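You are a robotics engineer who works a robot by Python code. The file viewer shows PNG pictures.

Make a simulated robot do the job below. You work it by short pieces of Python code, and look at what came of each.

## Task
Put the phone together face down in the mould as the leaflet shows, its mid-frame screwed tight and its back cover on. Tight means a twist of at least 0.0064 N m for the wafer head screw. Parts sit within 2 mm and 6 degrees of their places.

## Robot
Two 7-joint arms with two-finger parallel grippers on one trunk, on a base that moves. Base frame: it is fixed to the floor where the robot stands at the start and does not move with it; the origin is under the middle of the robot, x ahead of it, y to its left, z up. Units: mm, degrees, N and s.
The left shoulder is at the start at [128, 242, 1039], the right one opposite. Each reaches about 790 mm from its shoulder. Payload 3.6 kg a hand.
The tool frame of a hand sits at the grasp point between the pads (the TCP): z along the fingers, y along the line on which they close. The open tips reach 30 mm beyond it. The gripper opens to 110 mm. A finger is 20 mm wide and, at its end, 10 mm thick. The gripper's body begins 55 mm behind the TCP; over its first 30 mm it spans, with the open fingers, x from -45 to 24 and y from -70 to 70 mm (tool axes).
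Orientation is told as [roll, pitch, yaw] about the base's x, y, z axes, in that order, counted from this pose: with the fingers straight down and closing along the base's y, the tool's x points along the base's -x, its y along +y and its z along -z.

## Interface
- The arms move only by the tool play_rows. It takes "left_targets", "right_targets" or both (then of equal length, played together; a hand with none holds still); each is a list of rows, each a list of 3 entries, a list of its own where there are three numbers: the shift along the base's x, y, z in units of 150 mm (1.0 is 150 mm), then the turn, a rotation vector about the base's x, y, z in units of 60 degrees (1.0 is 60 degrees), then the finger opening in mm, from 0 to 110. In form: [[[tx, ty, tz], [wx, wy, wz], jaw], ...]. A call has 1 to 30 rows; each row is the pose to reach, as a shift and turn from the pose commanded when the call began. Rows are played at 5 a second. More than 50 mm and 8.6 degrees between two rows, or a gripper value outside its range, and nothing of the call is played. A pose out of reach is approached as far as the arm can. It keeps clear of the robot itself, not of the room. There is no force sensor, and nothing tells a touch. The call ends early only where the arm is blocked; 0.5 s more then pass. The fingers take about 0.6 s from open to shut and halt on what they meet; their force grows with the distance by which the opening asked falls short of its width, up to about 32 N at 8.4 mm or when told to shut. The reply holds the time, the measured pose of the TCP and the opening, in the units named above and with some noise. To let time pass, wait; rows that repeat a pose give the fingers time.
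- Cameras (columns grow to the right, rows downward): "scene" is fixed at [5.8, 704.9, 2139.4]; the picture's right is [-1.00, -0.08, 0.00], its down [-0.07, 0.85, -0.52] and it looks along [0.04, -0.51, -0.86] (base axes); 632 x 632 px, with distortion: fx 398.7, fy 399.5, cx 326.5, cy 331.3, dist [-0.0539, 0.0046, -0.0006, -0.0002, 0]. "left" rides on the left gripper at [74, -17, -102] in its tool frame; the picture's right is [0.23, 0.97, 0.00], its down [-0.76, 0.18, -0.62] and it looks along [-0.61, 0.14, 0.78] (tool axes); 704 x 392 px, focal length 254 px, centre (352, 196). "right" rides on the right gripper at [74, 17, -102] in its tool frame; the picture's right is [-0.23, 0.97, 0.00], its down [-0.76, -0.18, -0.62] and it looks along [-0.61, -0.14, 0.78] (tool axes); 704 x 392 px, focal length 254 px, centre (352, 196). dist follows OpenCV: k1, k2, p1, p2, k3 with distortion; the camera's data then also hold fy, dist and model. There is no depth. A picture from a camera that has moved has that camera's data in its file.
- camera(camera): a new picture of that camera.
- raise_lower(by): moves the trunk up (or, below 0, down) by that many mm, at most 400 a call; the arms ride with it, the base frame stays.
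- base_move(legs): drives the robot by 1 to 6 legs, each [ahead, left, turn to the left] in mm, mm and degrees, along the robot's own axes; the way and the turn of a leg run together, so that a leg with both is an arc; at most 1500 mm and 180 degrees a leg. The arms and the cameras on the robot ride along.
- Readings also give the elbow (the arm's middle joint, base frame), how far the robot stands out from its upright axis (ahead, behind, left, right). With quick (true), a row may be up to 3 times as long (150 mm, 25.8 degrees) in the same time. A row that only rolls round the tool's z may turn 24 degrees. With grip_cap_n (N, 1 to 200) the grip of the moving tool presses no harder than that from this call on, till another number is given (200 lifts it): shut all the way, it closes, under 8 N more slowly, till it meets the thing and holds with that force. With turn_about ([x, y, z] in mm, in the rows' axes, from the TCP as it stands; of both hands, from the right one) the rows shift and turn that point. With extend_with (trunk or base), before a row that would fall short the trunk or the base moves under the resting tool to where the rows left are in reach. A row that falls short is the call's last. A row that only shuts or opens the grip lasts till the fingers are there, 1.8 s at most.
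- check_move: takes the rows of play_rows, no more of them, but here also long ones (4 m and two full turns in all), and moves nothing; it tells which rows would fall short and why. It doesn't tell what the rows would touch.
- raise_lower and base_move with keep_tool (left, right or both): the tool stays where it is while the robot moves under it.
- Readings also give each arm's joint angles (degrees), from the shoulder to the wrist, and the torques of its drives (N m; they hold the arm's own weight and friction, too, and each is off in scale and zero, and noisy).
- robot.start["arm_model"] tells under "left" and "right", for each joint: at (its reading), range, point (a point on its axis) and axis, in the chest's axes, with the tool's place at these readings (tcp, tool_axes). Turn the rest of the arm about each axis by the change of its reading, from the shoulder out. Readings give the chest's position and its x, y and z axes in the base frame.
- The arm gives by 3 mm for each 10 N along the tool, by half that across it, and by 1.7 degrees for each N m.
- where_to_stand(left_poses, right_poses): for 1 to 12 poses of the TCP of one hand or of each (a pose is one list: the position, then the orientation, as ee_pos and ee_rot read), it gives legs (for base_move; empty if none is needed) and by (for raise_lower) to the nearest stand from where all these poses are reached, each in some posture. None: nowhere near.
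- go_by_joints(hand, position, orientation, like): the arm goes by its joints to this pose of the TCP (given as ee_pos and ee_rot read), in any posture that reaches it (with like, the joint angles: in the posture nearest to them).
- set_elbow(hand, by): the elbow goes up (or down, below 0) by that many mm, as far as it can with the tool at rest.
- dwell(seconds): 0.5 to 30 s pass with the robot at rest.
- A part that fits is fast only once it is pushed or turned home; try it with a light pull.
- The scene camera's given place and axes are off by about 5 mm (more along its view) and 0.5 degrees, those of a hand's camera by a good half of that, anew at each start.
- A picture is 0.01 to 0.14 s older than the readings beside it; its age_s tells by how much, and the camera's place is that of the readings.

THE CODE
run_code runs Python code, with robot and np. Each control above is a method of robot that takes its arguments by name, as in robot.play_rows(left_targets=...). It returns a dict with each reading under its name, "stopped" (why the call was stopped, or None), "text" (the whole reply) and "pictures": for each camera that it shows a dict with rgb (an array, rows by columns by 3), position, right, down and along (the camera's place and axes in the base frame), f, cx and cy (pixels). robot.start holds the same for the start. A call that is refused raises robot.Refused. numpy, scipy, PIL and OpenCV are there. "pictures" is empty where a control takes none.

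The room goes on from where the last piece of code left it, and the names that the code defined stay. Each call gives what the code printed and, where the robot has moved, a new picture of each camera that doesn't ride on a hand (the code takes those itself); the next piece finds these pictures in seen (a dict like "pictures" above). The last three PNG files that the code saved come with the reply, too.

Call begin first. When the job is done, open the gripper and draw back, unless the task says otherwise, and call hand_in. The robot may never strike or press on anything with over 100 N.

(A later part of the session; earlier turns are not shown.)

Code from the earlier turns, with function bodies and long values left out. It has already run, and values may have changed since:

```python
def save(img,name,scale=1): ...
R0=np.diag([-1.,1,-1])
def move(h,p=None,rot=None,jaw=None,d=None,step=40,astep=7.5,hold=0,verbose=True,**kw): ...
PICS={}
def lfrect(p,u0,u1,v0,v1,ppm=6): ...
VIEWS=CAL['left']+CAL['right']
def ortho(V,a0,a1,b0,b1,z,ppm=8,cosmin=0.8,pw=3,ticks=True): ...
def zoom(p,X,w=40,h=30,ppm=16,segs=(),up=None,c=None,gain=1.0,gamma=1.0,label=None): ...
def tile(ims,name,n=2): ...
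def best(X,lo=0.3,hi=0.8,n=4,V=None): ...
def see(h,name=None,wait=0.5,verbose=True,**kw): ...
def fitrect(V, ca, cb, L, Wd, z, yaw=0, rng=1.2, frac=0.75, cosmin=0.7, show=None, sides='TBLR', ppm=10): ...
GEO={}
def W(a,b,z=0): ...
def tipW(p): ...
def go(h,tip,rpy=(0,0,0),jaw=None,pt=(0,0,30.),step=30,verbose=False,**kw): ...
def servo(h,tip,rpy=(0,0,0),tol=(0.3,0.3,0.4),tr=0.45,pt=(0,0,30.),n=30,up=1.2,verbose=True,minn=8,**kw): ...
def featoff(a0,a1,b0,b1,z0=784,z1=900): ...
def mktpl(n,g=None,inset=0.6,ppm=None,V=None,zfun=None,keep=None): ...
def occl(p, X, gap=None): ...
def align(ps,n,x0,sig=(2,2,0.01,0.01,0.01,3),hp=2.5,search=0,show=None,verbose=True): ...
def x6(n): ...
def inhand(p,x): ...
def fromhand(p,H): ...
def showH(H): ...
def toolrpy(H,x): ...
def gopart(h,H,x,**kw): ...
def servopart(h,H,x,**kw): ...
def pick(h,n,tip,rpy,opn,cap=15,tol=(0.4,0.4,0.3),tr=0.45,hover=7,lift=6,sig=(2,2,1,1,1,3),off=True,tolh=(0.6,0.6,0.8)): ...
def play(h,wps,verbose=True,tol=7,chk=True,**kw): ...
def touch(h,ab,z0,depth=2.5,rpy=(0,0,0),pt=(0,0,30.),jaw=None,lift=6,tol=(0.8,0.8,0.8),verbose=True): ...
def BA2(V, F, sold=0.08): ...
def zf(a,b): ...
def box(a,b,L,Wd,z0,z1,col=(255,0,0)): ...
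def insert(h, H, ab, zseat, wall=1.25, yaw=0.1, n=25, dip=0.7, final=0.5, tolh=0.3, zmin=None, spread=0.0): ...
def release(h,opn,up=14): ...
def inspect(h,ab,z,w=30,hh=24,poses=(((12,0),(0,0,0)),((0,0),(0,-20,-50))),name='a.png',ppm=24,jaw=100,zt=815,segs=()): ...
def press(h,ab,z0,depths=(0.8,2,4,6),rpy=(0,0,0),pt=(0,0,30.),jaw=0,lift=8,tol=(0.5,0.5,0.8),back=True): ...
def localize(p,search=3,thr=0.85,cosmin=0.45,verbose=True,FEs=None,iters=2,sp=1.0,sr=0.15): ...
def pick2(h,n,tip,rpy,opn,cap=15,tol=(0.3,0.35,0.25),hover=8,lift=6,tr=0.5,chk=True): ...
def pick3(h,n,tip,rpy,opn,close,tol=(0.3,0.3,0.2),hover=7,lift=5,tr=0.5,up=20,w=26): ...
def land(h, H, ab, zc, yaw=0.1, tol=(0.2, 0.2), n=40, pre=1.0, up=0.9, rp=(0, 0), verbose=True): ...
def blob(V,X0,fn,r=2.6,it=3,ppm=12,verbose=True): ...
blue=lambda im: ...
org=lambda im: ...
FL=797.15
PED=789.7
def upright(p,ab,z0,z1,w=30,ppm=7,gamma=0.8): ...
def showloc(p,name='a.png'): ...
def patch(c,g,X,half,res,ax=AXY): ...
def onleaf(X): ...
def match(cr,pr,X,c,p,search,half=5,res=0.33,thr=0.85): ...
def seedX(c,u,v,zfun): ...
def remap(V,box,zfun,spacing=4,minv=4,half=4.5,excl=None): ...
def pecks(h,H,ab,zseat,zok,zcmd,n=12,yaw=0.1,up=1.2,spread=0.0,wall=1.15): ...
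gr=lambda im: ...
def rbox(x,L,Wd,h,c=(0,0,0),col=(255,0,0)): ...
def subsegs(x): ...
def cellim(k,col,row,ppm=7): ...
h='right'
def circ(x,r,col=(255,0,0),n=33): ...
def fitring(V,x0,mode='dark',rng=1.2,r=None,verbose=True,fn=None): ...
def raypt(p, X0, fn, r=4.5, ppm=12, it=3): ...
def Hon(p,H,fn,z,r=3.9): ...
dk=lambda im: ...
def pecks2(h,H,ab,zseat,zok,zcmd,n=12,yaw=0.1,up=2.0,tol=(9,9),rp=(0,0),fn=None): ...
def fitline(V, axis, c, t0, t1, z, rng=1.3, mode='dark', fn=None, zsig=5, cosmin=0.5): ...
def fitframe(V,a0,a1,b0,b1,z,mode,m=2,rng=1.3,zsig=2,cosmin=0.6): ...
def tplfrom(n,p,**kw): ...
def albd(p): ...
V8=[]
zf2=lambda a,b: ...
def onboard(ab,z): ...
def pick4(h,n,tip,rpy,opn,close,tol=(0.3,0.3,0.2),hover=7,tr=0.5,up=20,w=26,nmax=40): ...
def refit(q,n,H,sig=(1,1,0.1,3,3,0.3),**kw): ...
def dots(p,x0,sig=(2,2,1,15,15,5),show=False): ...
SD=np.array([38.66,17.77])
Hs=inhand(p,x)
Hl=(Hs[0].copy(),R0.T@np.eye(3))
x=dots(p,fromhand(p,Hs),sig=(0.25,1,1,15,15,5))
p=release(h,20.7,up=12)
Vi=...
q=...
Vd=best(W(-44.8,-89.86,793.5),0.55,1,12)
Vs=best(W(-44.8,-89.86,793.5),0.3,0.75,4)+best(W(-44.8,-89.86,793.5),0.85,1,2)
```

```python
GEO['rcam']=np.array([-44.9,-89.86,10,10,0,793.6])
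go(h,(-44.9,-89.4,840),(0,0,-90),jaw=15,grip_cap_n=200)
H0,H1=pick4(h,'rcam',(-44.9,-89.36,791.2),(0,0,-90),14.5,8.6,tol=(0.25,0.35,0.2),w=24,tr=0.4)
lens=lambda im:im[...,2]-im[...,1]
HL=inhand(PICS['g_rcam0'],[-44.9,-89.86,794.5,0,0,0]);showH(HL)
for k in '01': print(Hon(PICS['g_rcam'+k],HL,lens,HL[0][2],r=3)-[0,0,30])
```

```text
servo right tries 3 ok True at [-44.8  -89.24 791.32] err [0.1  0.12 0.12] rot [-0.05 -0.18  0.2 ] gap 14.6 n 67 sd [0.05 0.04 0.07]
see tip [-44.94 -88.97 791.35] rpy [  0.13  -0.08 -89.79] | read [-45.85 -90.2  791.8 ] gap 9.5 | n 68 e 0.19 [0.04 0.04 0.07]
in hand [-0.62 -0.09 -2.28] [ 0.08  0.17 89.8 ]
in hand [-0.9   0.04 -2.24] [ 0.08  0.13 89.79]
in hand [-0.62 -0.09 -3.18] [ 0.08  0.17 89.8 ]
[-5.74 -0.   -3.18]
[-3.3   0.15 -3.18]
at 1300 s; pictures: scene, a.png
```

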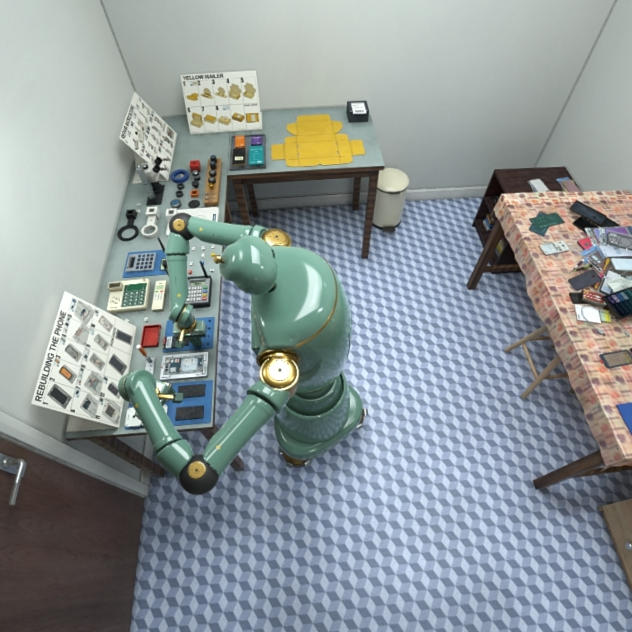

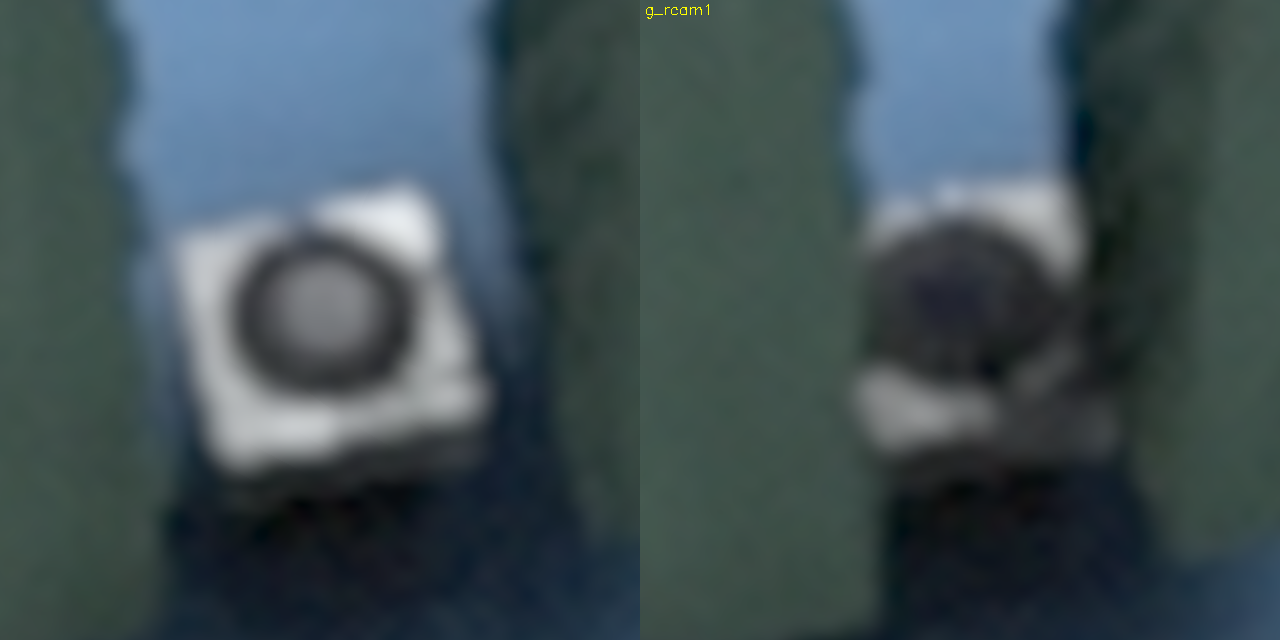

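```python
move(h,d=[0,0,5],step=2,verbose=False);q=see(h,'g_rcam2');assert q['gap']>9.2
move(h,d=[0,0,25],step=8,verbose=False)
CS=np.array([43.8,0.1])
Hc=(np.array([-0.9,0,30-2.9]),H0[1])
gopart(h,Hc,[*CS,835,0,0,0.4],step=20)
p=servopart(h,Hc,[*CS,802+6,0,0,0.4],tol=(0.5,0.5,0.6))
ims=[]
for q_ in(q,p):
    x=fromhand(q_,Hc);ims.append(zoom(q_,W(*x[:3]),26,26,26,segs=rbox(x,10,10,3.9)+[circ([x[0],x[1],x[2]+0.45],3.9,(0,255,255))],gamma=0.6))
tile(ims,'a.png')
```

```text
see tip [-44.58 -88.55 796.56] rpy [  0.14  -0.07 -89.8 ] | read [-43.28 -88.32 797.5 ] gap 9.5 | n 69 e 0.19 [0.05 0.04 0.07]
servo right tries 2 ok True at [ 43.62  -0.   808.36] err [-0.18 -0.1   0.36] rot [-0.09 -0.29  0.05] gap 9.5 n 40 sd [0.08 0.04 0.08]
at 1308 s; pictures: scene, a.png
```

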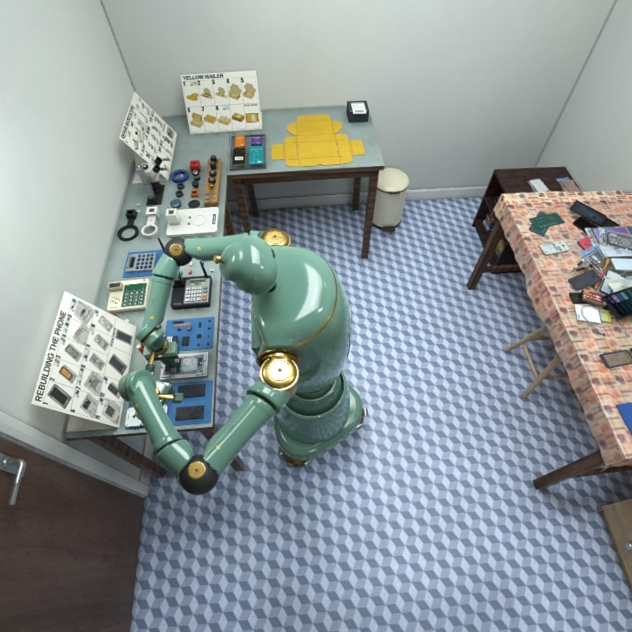

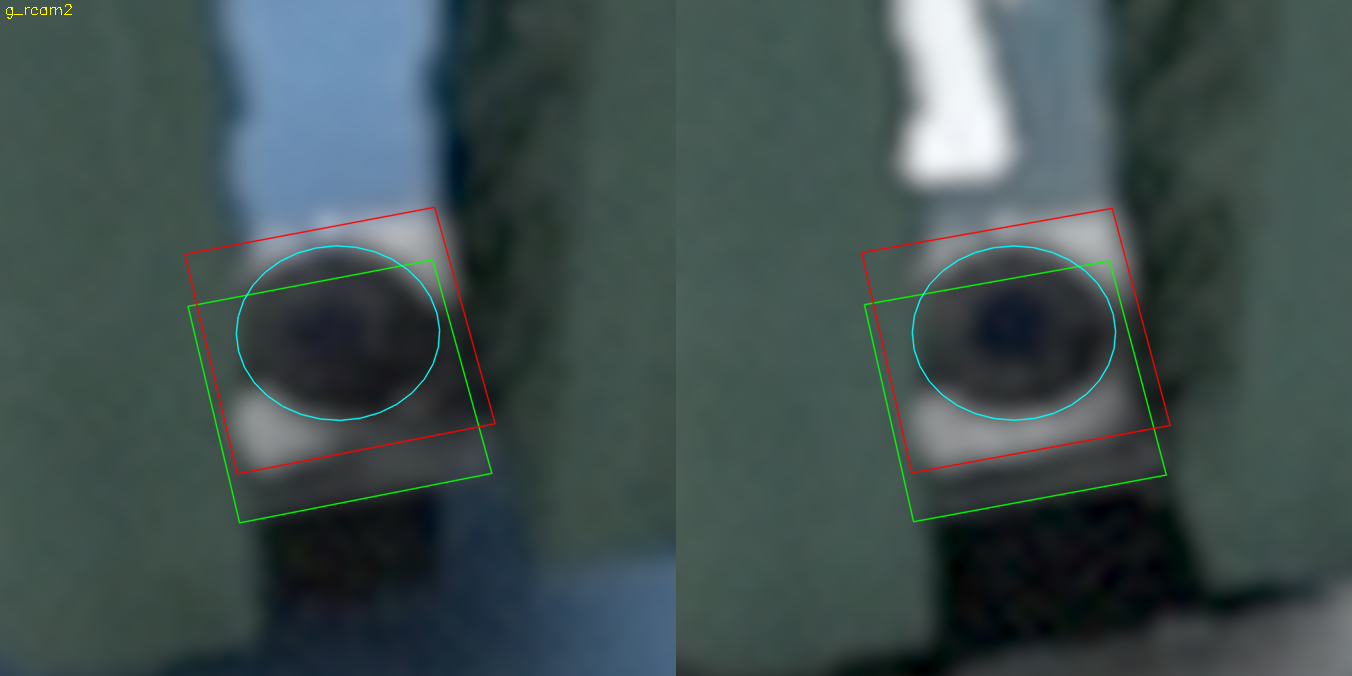

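```python
Hc=(np.array([-1.05,0,30-2.8]),H0[1])
p,x,ok=pecks2(h,Hc,CS,802.0,1.5,-0.4,n=14,yaw=0.4,up=2.0,tol=(0.2,0.2),fn=lambda p:'tip %s'%tipW(p)[0])
save(zoom(p,W(*x[:3]),26,26,30,segs=rbox(x,10,10,3.9)+rbox([*CS,798.5,0,0,0.4],11.15,11.15,0,col=(255,255,0)),gamma=0.5),'a.png')
```

```text
try 0 off [-0.57 -0.  ] z above seat 0.68 rpy [-0.12 -0.33  0.44] gap 9.5 n 38 tip [ 43.24   1.14 799.88]
  try 1 off [-0.28 -0.35] z above seat 0.45 rpy [-0.15 -0.07  0.38] gap 9.5 n 40 tip [ 43.52   0.78 799.65]
  try 2 off [0.13 0.12] z above seat 0.77 rpy [-0.12 -0.31  0.45] gap 9.5 n 38 tip [ 43.94   1.26 799.96]
at 1312 s; pictures: scene, a.png
```

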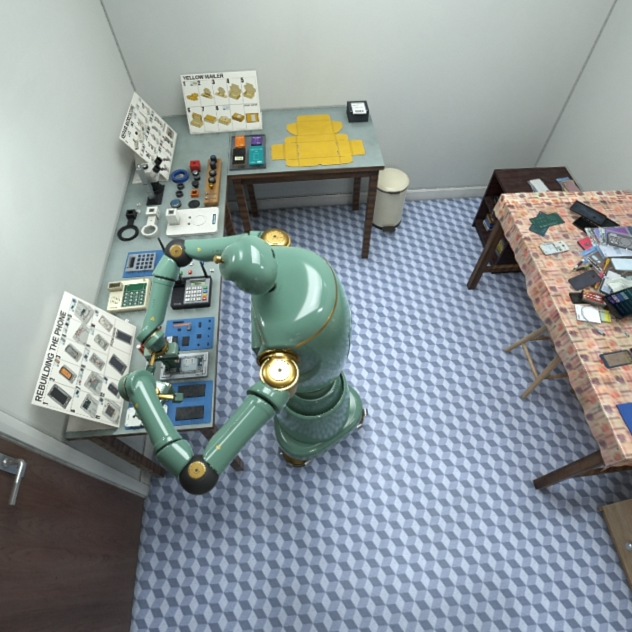

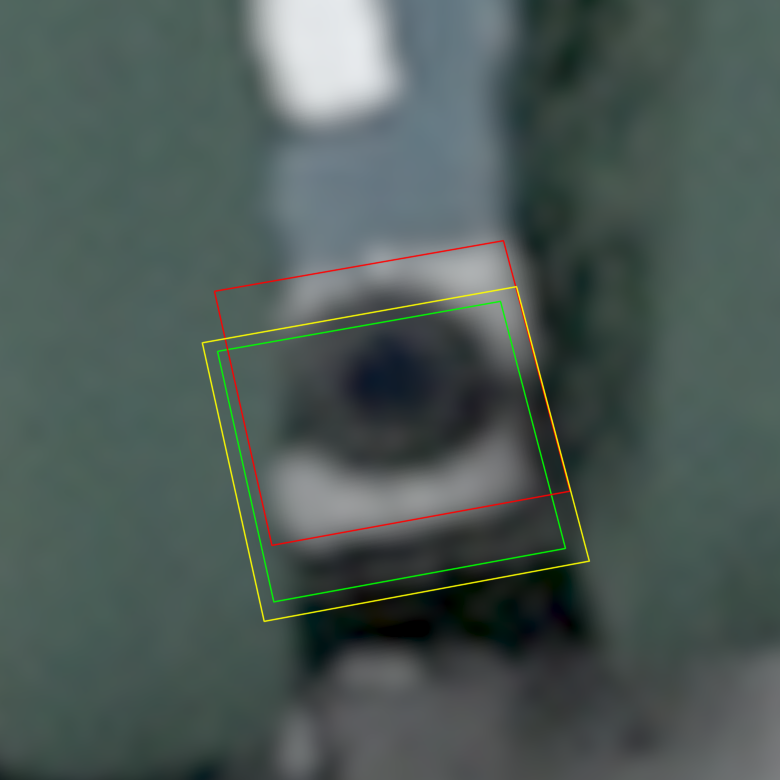

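```python
p=release(h,11.8,up=14)
Vi=inspect(h,CS,802,w=26,hh=22,poses=(((5,0),(0,-15,-70)),((12,0),(0,0,0)),((5,0),(0,-25,25))),segs=rbox([*CS,798.5,0,0,0.4],11.15,11.15,0,col=(255,255,0))+rbox([*CS,802,0,0,0.4],10,10,0),ppm=24)
print(fitring(Vi,[*CS,802.4,3.88],mode='edge',rng=0.9))
```

```text
ring [ 43.99  -0.05 802.17   3.87] z-FL 5.02 n 108 med 0.13 [0.03 0.02 0.04 0.02]
[ 43.99  -0.05 802.17   3.87]
at 1321 s; pictures: scene, a.png
```

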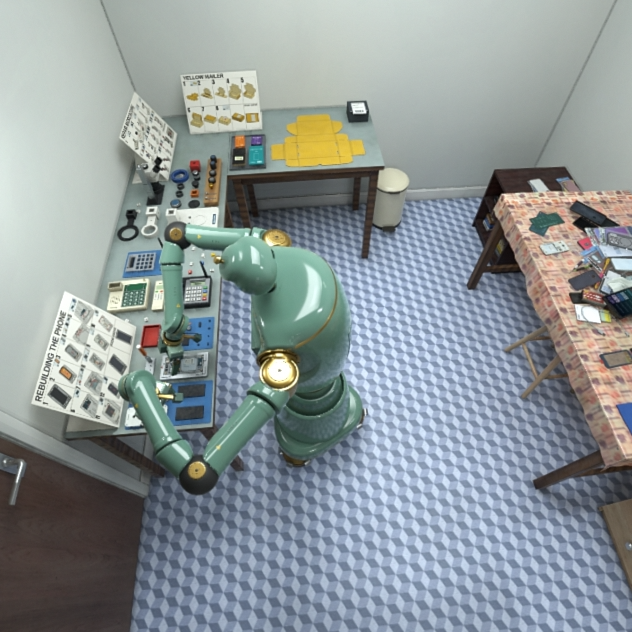

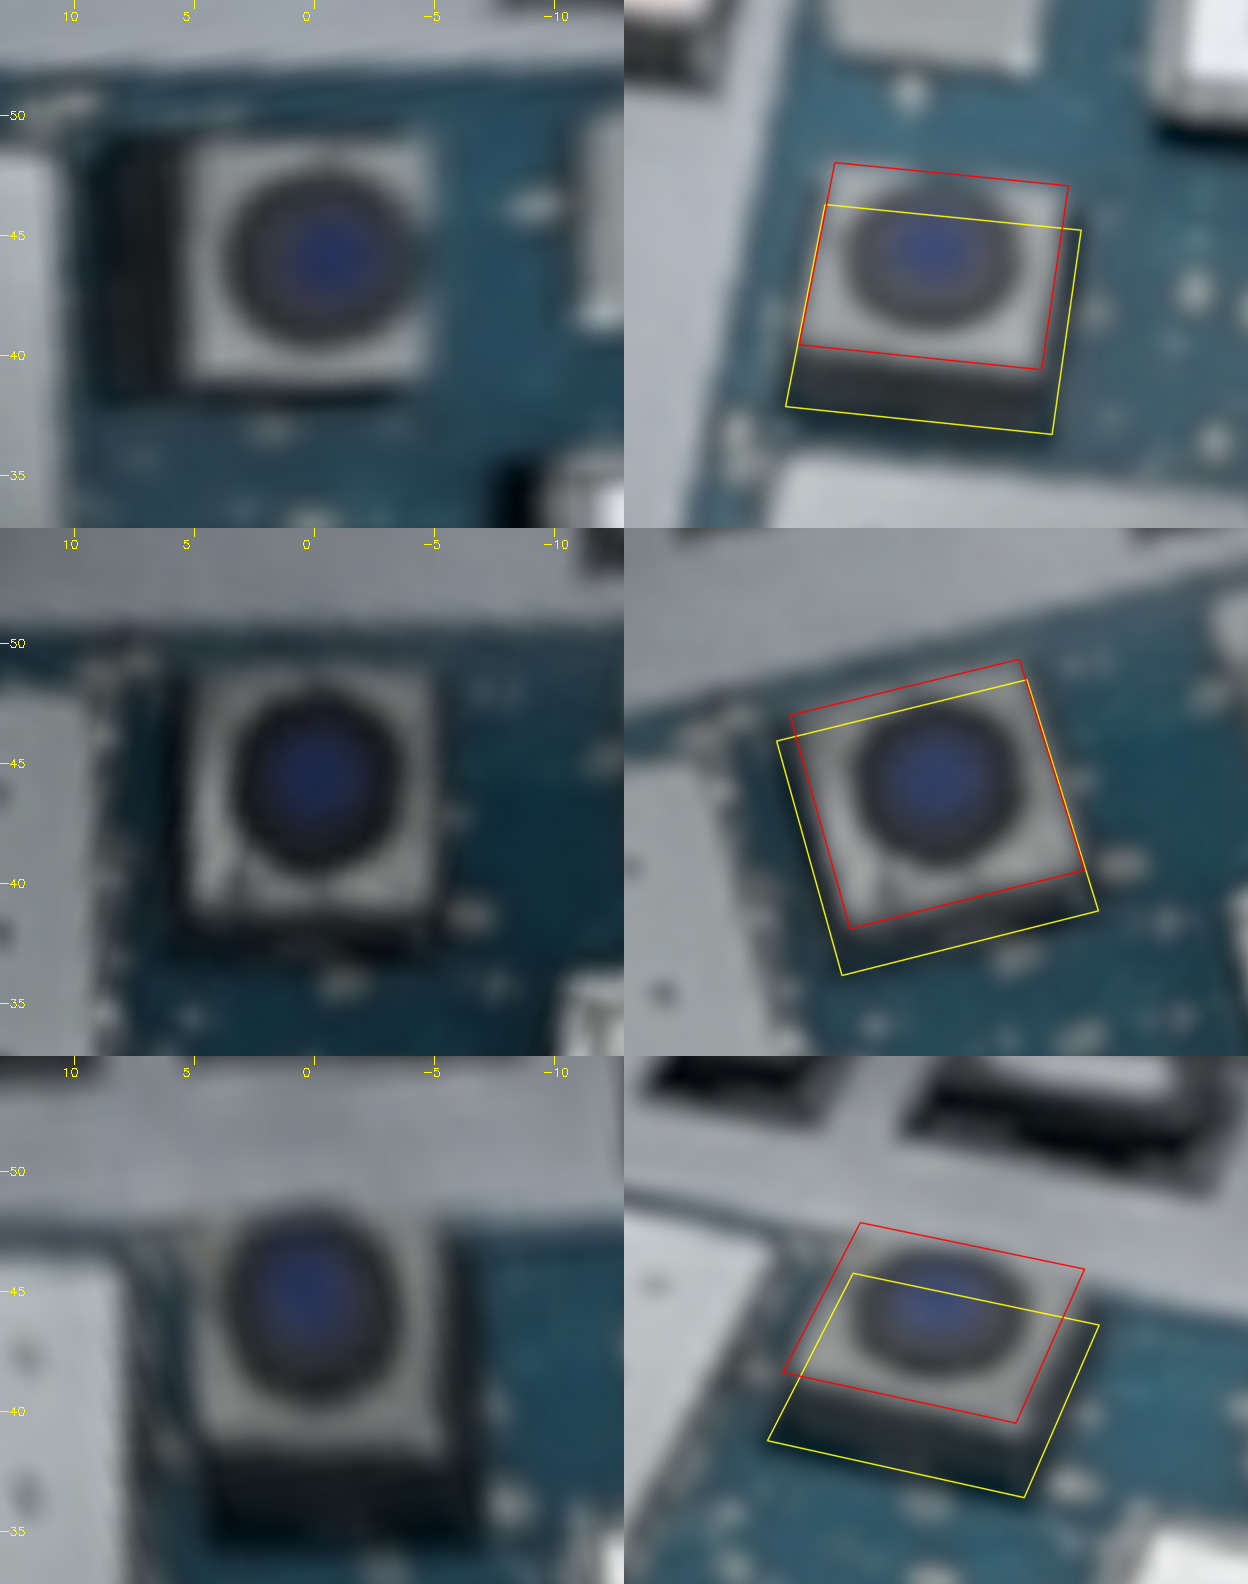

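```python
featoff(37,51,-7,7,797,806)
go(h,(*CS,824),(0,0,0),jaw=100);go(h,(*CS,822),(0,0,0),jaw=0)
w=press(h,CS+[0,0],802.7,depths=(0.8,2,3.5))
go(h,(*CS,835),(0,0,0),jaw=0)
def lz(k,u,v,w,hh,ppm): return np.clip(lfrect(PICS[k],u-w/2,u+w/2,v-hh/2,v+hh/2,ppm),0,255).astype(np.uint8)
a=lz('s8',210+3,140-8,56,70,14);b=lz('s9',290-3,140-8,56,70,14)
tile([a,b],'a.png')
g=GEO['spk'];Vs=best(W(g[0],g[1],g[5]),0.3,0.75,4)+best(W(g[0],g[1],g[5]),0.85,1,2)
tile([zoom(p,W(g[0],g[1],g[5]-1),28,28,18,segs=box(g[0],g[1],g[2],g[3],PED,g[5]),gamma=0.8) for p in Vs],'b.png',3)
```

```text
press 0.8 [43.61  0.06] z-FL 5.98 rpy [ 0.25  0.2  -0.04]
  press 2.0 [43.85 -0.29] z-FL 5.76 rpy [ 0.28  0.16 -0.06]
  press 3.5 [43.82 -0.24] z-FL 5.70 rpy [ 0.24  0.09 -0.09]
  eased [43.97 -0.05] z-FL 6.10
at 1330 s; pictures: scene, a.png, b.png
```

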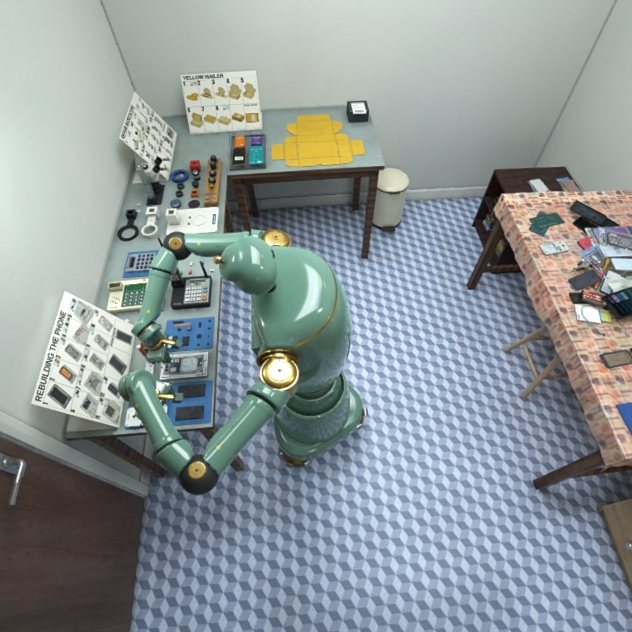

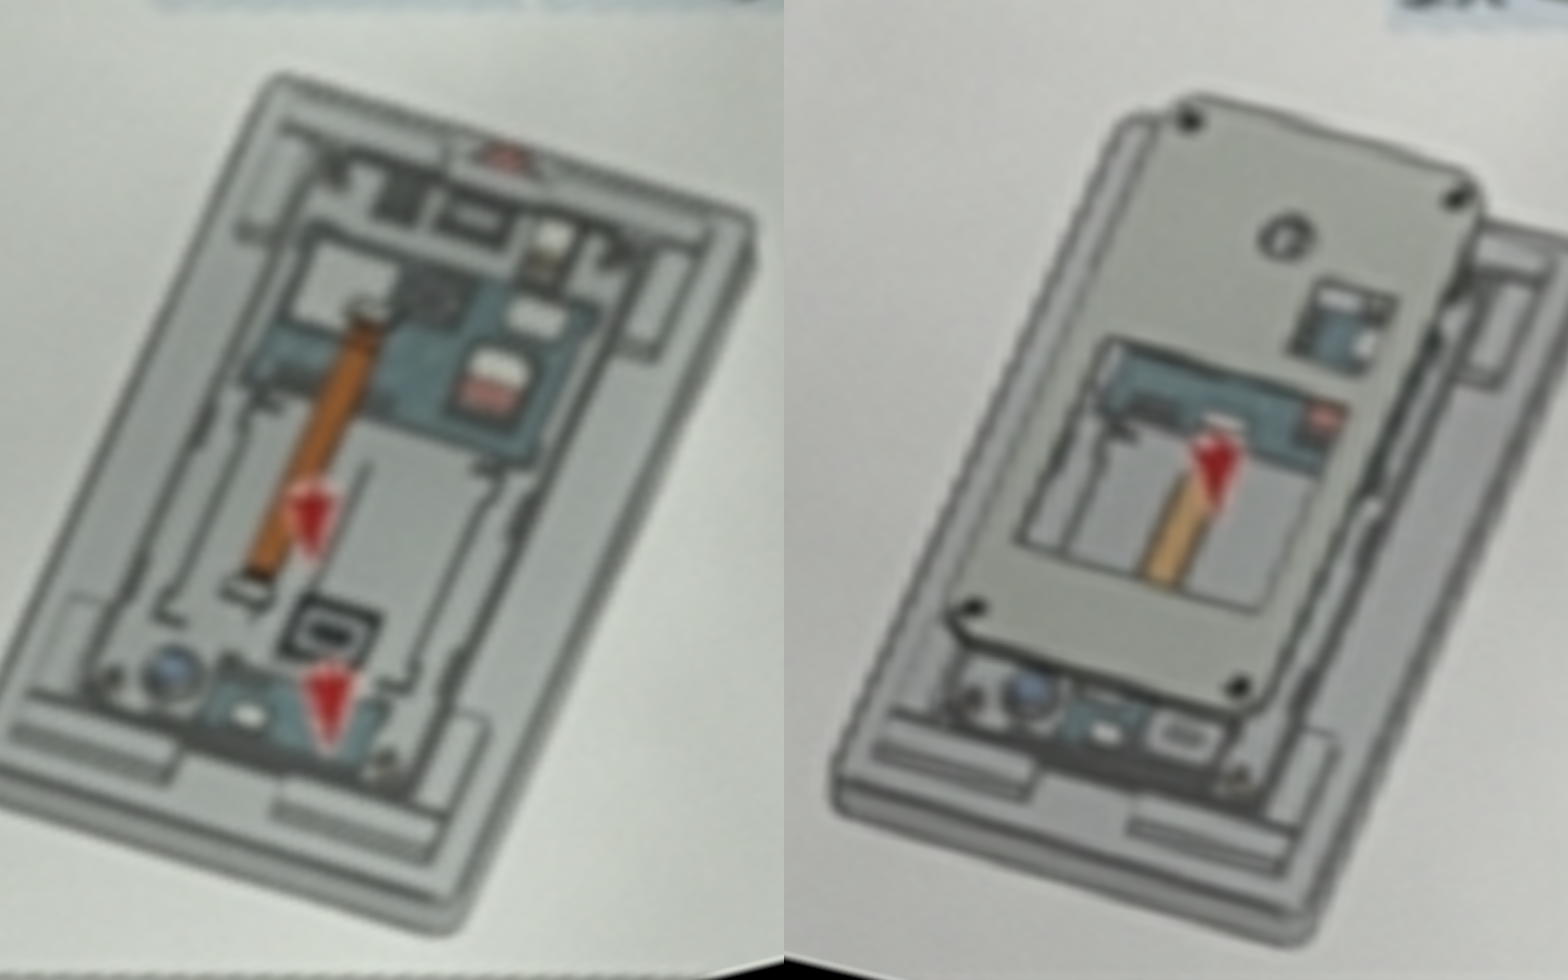

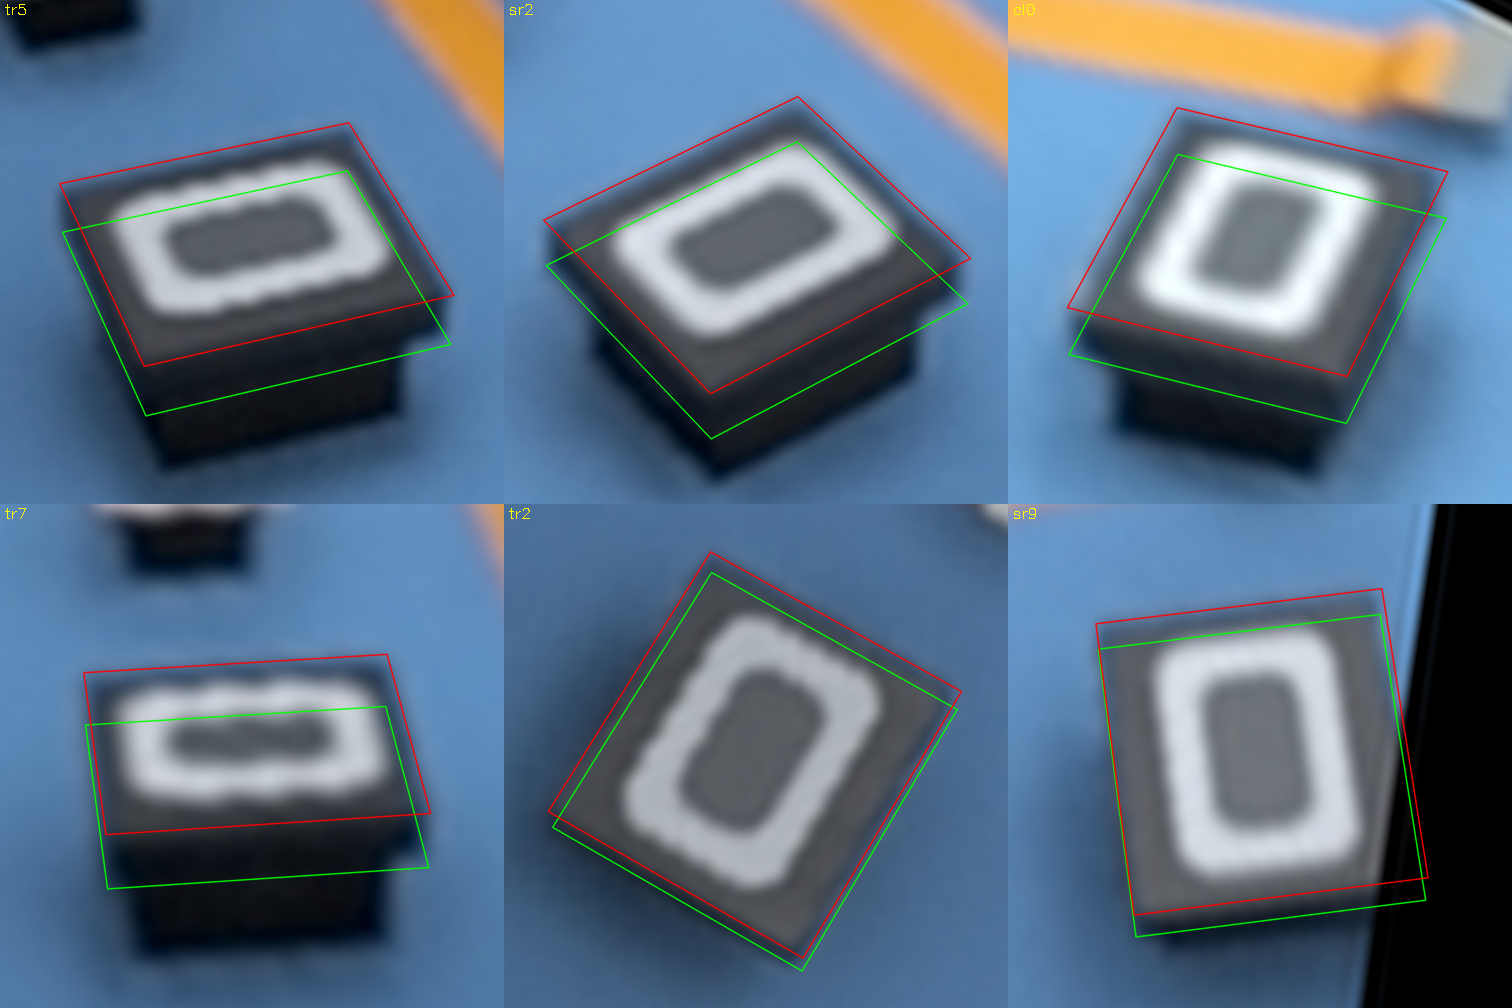

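```python
Vd=best(W(-3.17,-166.77,793.3),0.55,1,14)
wh=lambda im:im.mean(-1)
r=fitframe(Vd,-3.17-3.9,-3.17+3.9,-166.77-6.3,-166.77+6.3,793.3,'light',m=2,rng=1.2)
for z in(793.0,793.3): print(z,fitrect(VIEWS,-3.17,-166.77,16,17,z,cosmin=0.85,rng=0.9))
mktpl('spk',ppm=8,inset=1.2)
go(h,(-3.17,-167.2,840),(0,0,-90),jaw=21)
H0,H1=pick4(h,'spk',(-3.17,-167.2,791.3),(0,0,-89.9),20.5,14.2,tol=(0.25,0.35,0.2),w=32,tr=0.4)
for k in '01':
    q=PICS['g_spk'+k];x,im=align(q,'spk',x6('spk'),sig=(2,2,0.3,3,3,0.5),show=24);Hs=inhand(q,x);showH(Hs)
save(im,'b.png')
```

```text
a -6.85 z 793.29 13 [0.04 0.07]
   a 0.89 z 793.22 13 [0.05 0.06]
   b -172.40 z 793.40 13 [0.06 0.11]
   b -160.91 z 793.45 13 [0.07 0.12]
[  -2.98 -166.65    7.74   11.48  793.34]
793.0 (array([  -3.14, -166.85,   16.11,   17.53,    0.04]), np.float64(0.02588045517252148))
793.3 (array([  -3.16, -166.78,   16.15,   17.49,    0.14]), np.float64(0.018475869089373282))
servo right tries 2 ok True at [  -3.25 -167.28  791.18] err [-0.08 -0.08 -0.12] rot [0.02 0.08 0.01] gap 21.2 n 37 sd [0.06 0.05 0.15]
see tip [  -3.31 -167.05  791.03] rpy [ -0.1    0.01 -89.9 ] | read [  -2.93 -168.44  790.6 ] gap 15.8 | n 35 e 0.26 [0.07 0.05 0.17]
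in hand [ 0.51  0.08 -2.09] [-0.03 -0.07 90.01]
in hand [ 0.27  0.13 -2.24] [-0.01 -0.1  90.02]
align spk [  -3.12 -166.81  793.14   -0.42   -0.6     0.12] ncc 0.96 vis 1.00 sd [0.03 0.11 0.2  0.43 0.63 0.27]
in hand [ 0.47  0.13 -1.96] [-0.45 -0.67 90.01]
align spk [  -3.83 -167.84  793.12   -1.96   -4.45    0.4 ] ncc 0.90 vis 0.96 sd [0.03 0.11 0.18 0.38 0.53 0.27]
in hand [-0.79 -0.52 -2.09] [-1.97 -4.55 90.3 ]
at 1340 s; pictures: scene, a.png, b.png
```

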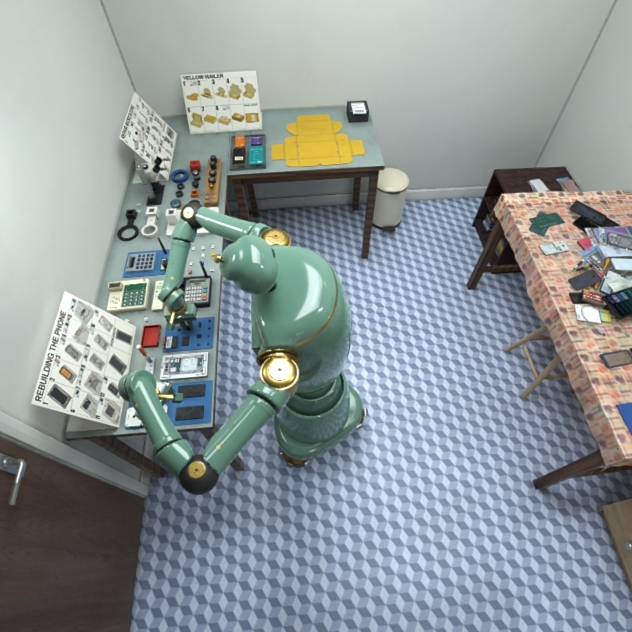

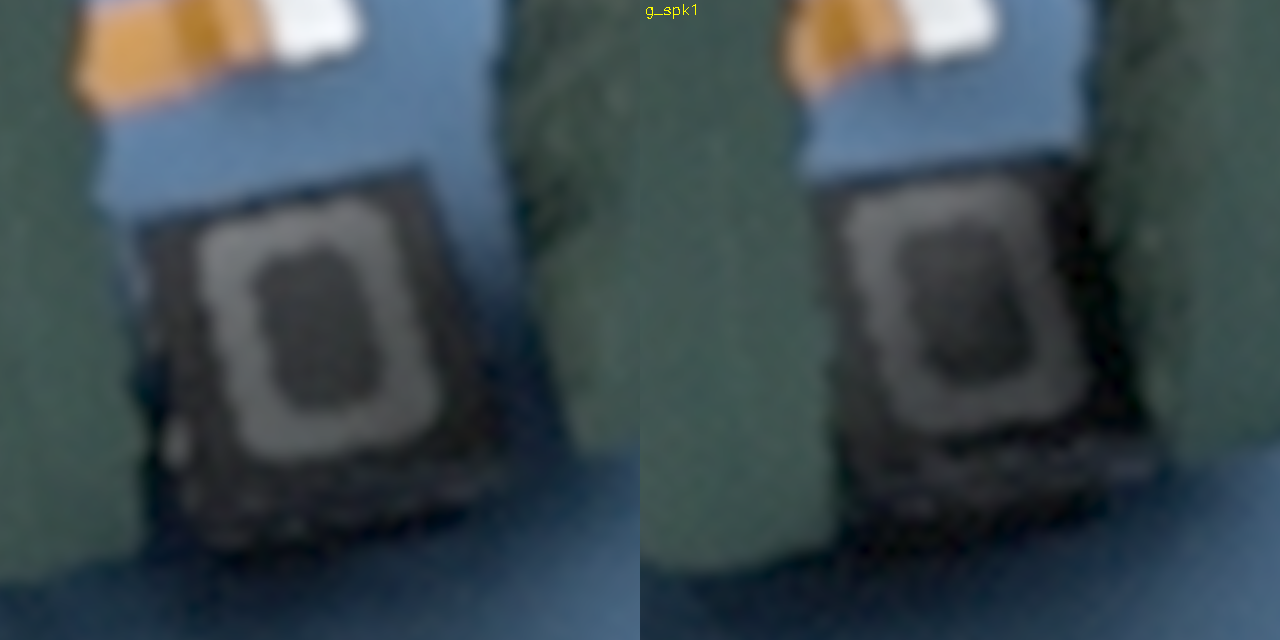

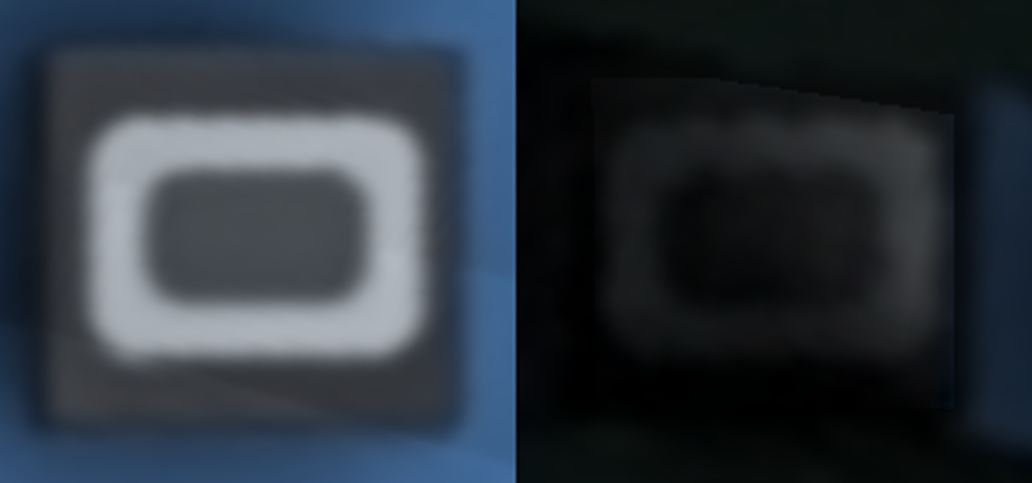

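```python
move(h,d=[0,0,5],step=2,verbose=False);q=see(h,'g_spk2');assert q['gap']>15
Hs0=(np.array([0.2,0,30-3.6]),Hs[1])
Hs=refit(q,'spk',Hs0,sig=(1,1,2,3,5,0.5));showH(Hs)
move(h,d=[0,0,25],step=8,verbose=False)
SP=np.array([-60.13,-15.1])
go(h,(SP[0],SP[1]-0.2,835),(0,0,-89.6),step=20)
p=servo(h,np.array([SP[0],SP[1]-0.2,FL+7]),(0,0,-89.6),tol=(0.5,0.5,0.6))
H2=refit(p,'spk',Hs0,sig=(1,1,2,3,5,0.5));showH(H2)
ims=[]
for q_,H_ in((q,Hs),(p,H2)):
    x=fromhand(q_,H_);ims.append(zoom(q_,W(*x[:3]),32,32,22,segs=rbox(x,16,17.4,3.55),gamma=0.5))
tile(ims,'a.png')
VV=V8[6:]
for ax,c,t0,t1 in[('a',-51.6,-23.5,-21),('a',-51.6,7.5,10),('a',-68.8,-23.5,-21),('b',-24.6,-55,-53),('b',-24.6,-68,-66),('b',10.3,-55,-53)]:
    try:
        x,n,sd=fitline(VV,ax,c,t0,t1,FL+0.6,zsig=0.1,rng=1);print(ax,t0,'%.2f z-FL %.2f'%(x[0],x[1]-FL),n,sd)
    except Exception as e: print(ax,c,e)
save(ortho(VV,-75,-45,-36,14,FL+0.8,26,cosmin=0.6),'b.png')
```

```text
see tip [  -3.31 -167.23  796.02] rpy [ -0.1    0.03 -89.9 ] | read [  -3.95 -167.86  797.  ] gap 15.8 | n 35 e 0.23 [0.07 0.05 0.18]
align spk [  -3.76 -167.68  798.7    -1.74   -5.34    0.39] ncc 0.90 vis 0.96 sd [0.04 0.14 0.24 0.4  0.54 0.27]
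in hand [-0.45 -0.45 -2.68] [-1.78 -5.44 90.29]
servo right tries 1 ok True at [-60.5  -15.31 804.6 ] err [-0.37 -0.01  0.45] rot [ 0.09  0.1  -0.24] gap 15.8 n 53 sd [0.05 0.05 0.08]
align spk [-61.08 -16.28 806.38  -2.43  -4.91   0.5 ] ncc 0.87 vis 0.96 sd [0.04 0.13 0.22 0.47 0.54 0.28]
in hand [-0.96 -0.58 -1.77] [-2.54 -4.99 90.36]
a -23.5 -51.80 z-FL 0.57 6 [0.13 0.11]
a 7.5 -51.59 z-FL 0.61 6 [0.07 0.09]
a -23.5 -68.71 z-FL 0.56 6 [0.1  0.13]
b -55 -24.62 z-FL -0.06 5 [0.11 0.16]
b -68 -24.51 z-FL 0.54 5 [0.07 0.17]
b -55 10.51 z-FL 0.58 5 [0.11 0.11]
at 1346 s; pictures: scene, a.png, b.png
```

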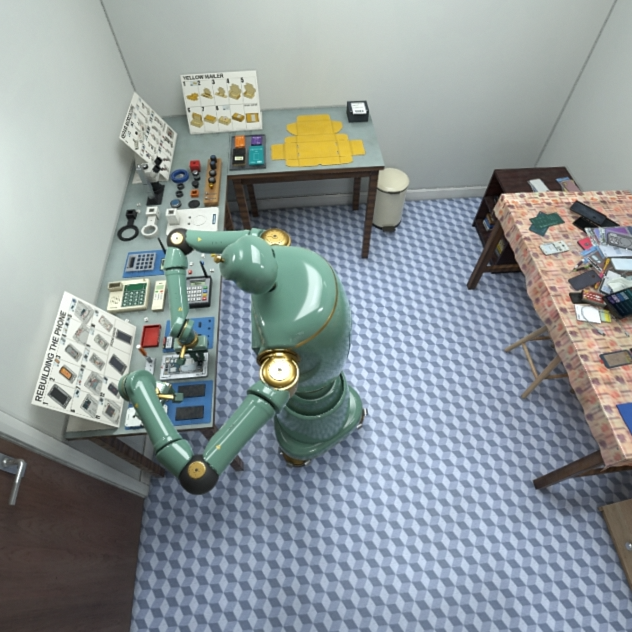

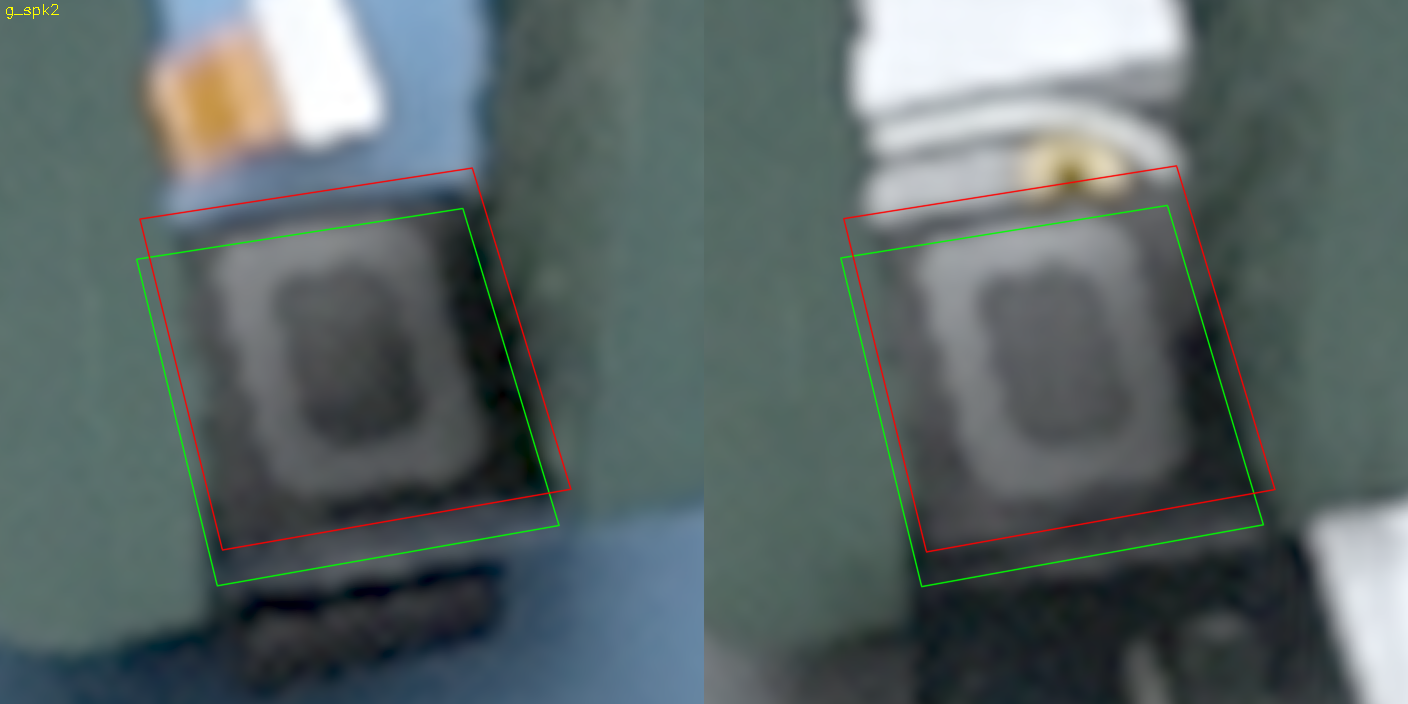

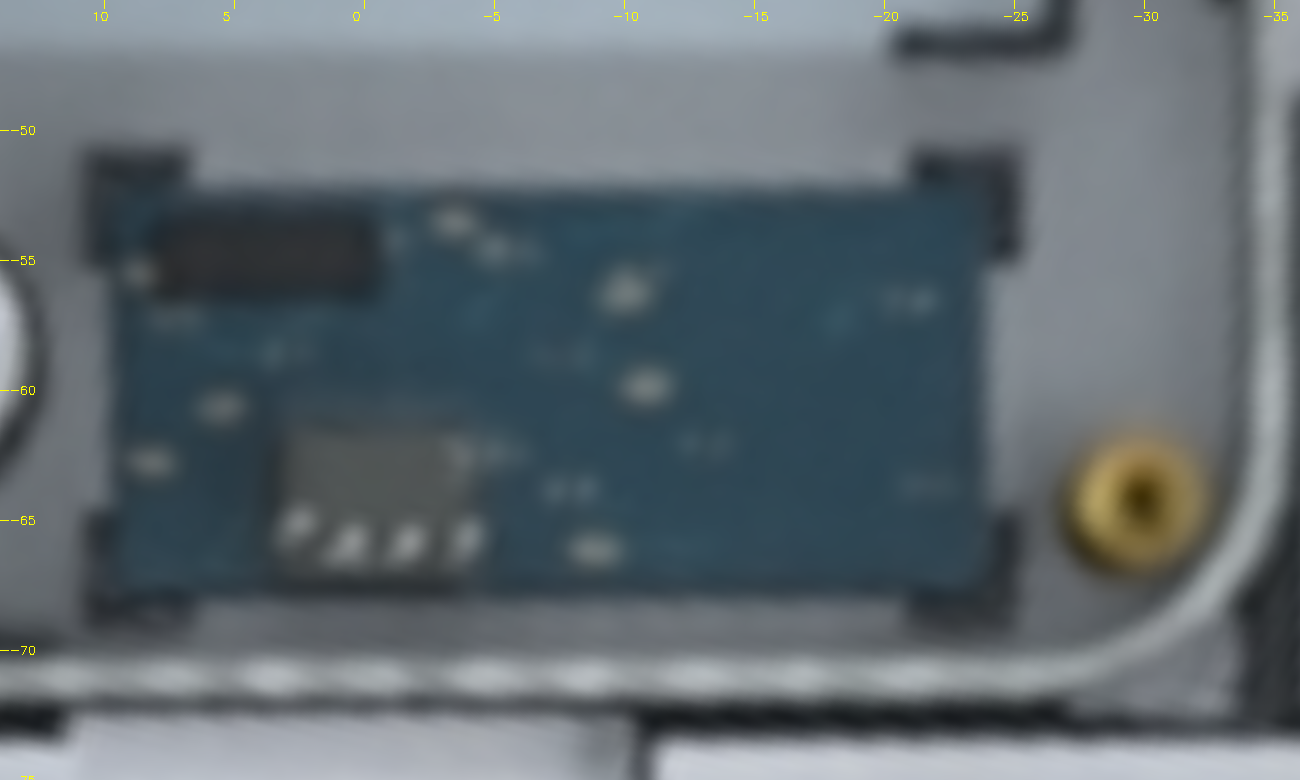

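```python
Hl=(np.array([-0.3,-0.15,30-2.9]),H0[1])
SP=np.array([-60.2,-15.15])
p,x=land(h,Hl,SP,799.1+2.9,yaw=0.4,tol=(0.18,0.22),pre=1.0)
print(tipW(p))
p=release(h,17.6,up=14)
Vi=inspect(h,SP,801.5,w=34,hh=26,poses=(((5,0),(0,-15,-70)),((12,0),(0,0,0)),((5,0),(0,-25,25))),segs=rbox([*SP,801.5,0,0,0.4],16,17.4,3.55),ppm=20)
x=align(Vi,'spk',[*SP,801.5,0,0,0.4],sig=(2,2,1,4,4,5))
```

```text
landed after 8 off [-0.06  0.1 ] dz 0.29 rpy [ 0.1  -0.09  0.19] sd of tries [0.2  0.34 0.07]
(array([-60.11, -14.74, 799.39]), array([  0.02,   0.14, -89.82]))
align spk [-60.48 -14.43 801.31  -0.19  -1.08   0.38] ncc 0.98 vis 1.00 sd [0.02 0.02 0.02 0.23 0.22 0.22]
at 1368 s; pictures: scene, a.png
```

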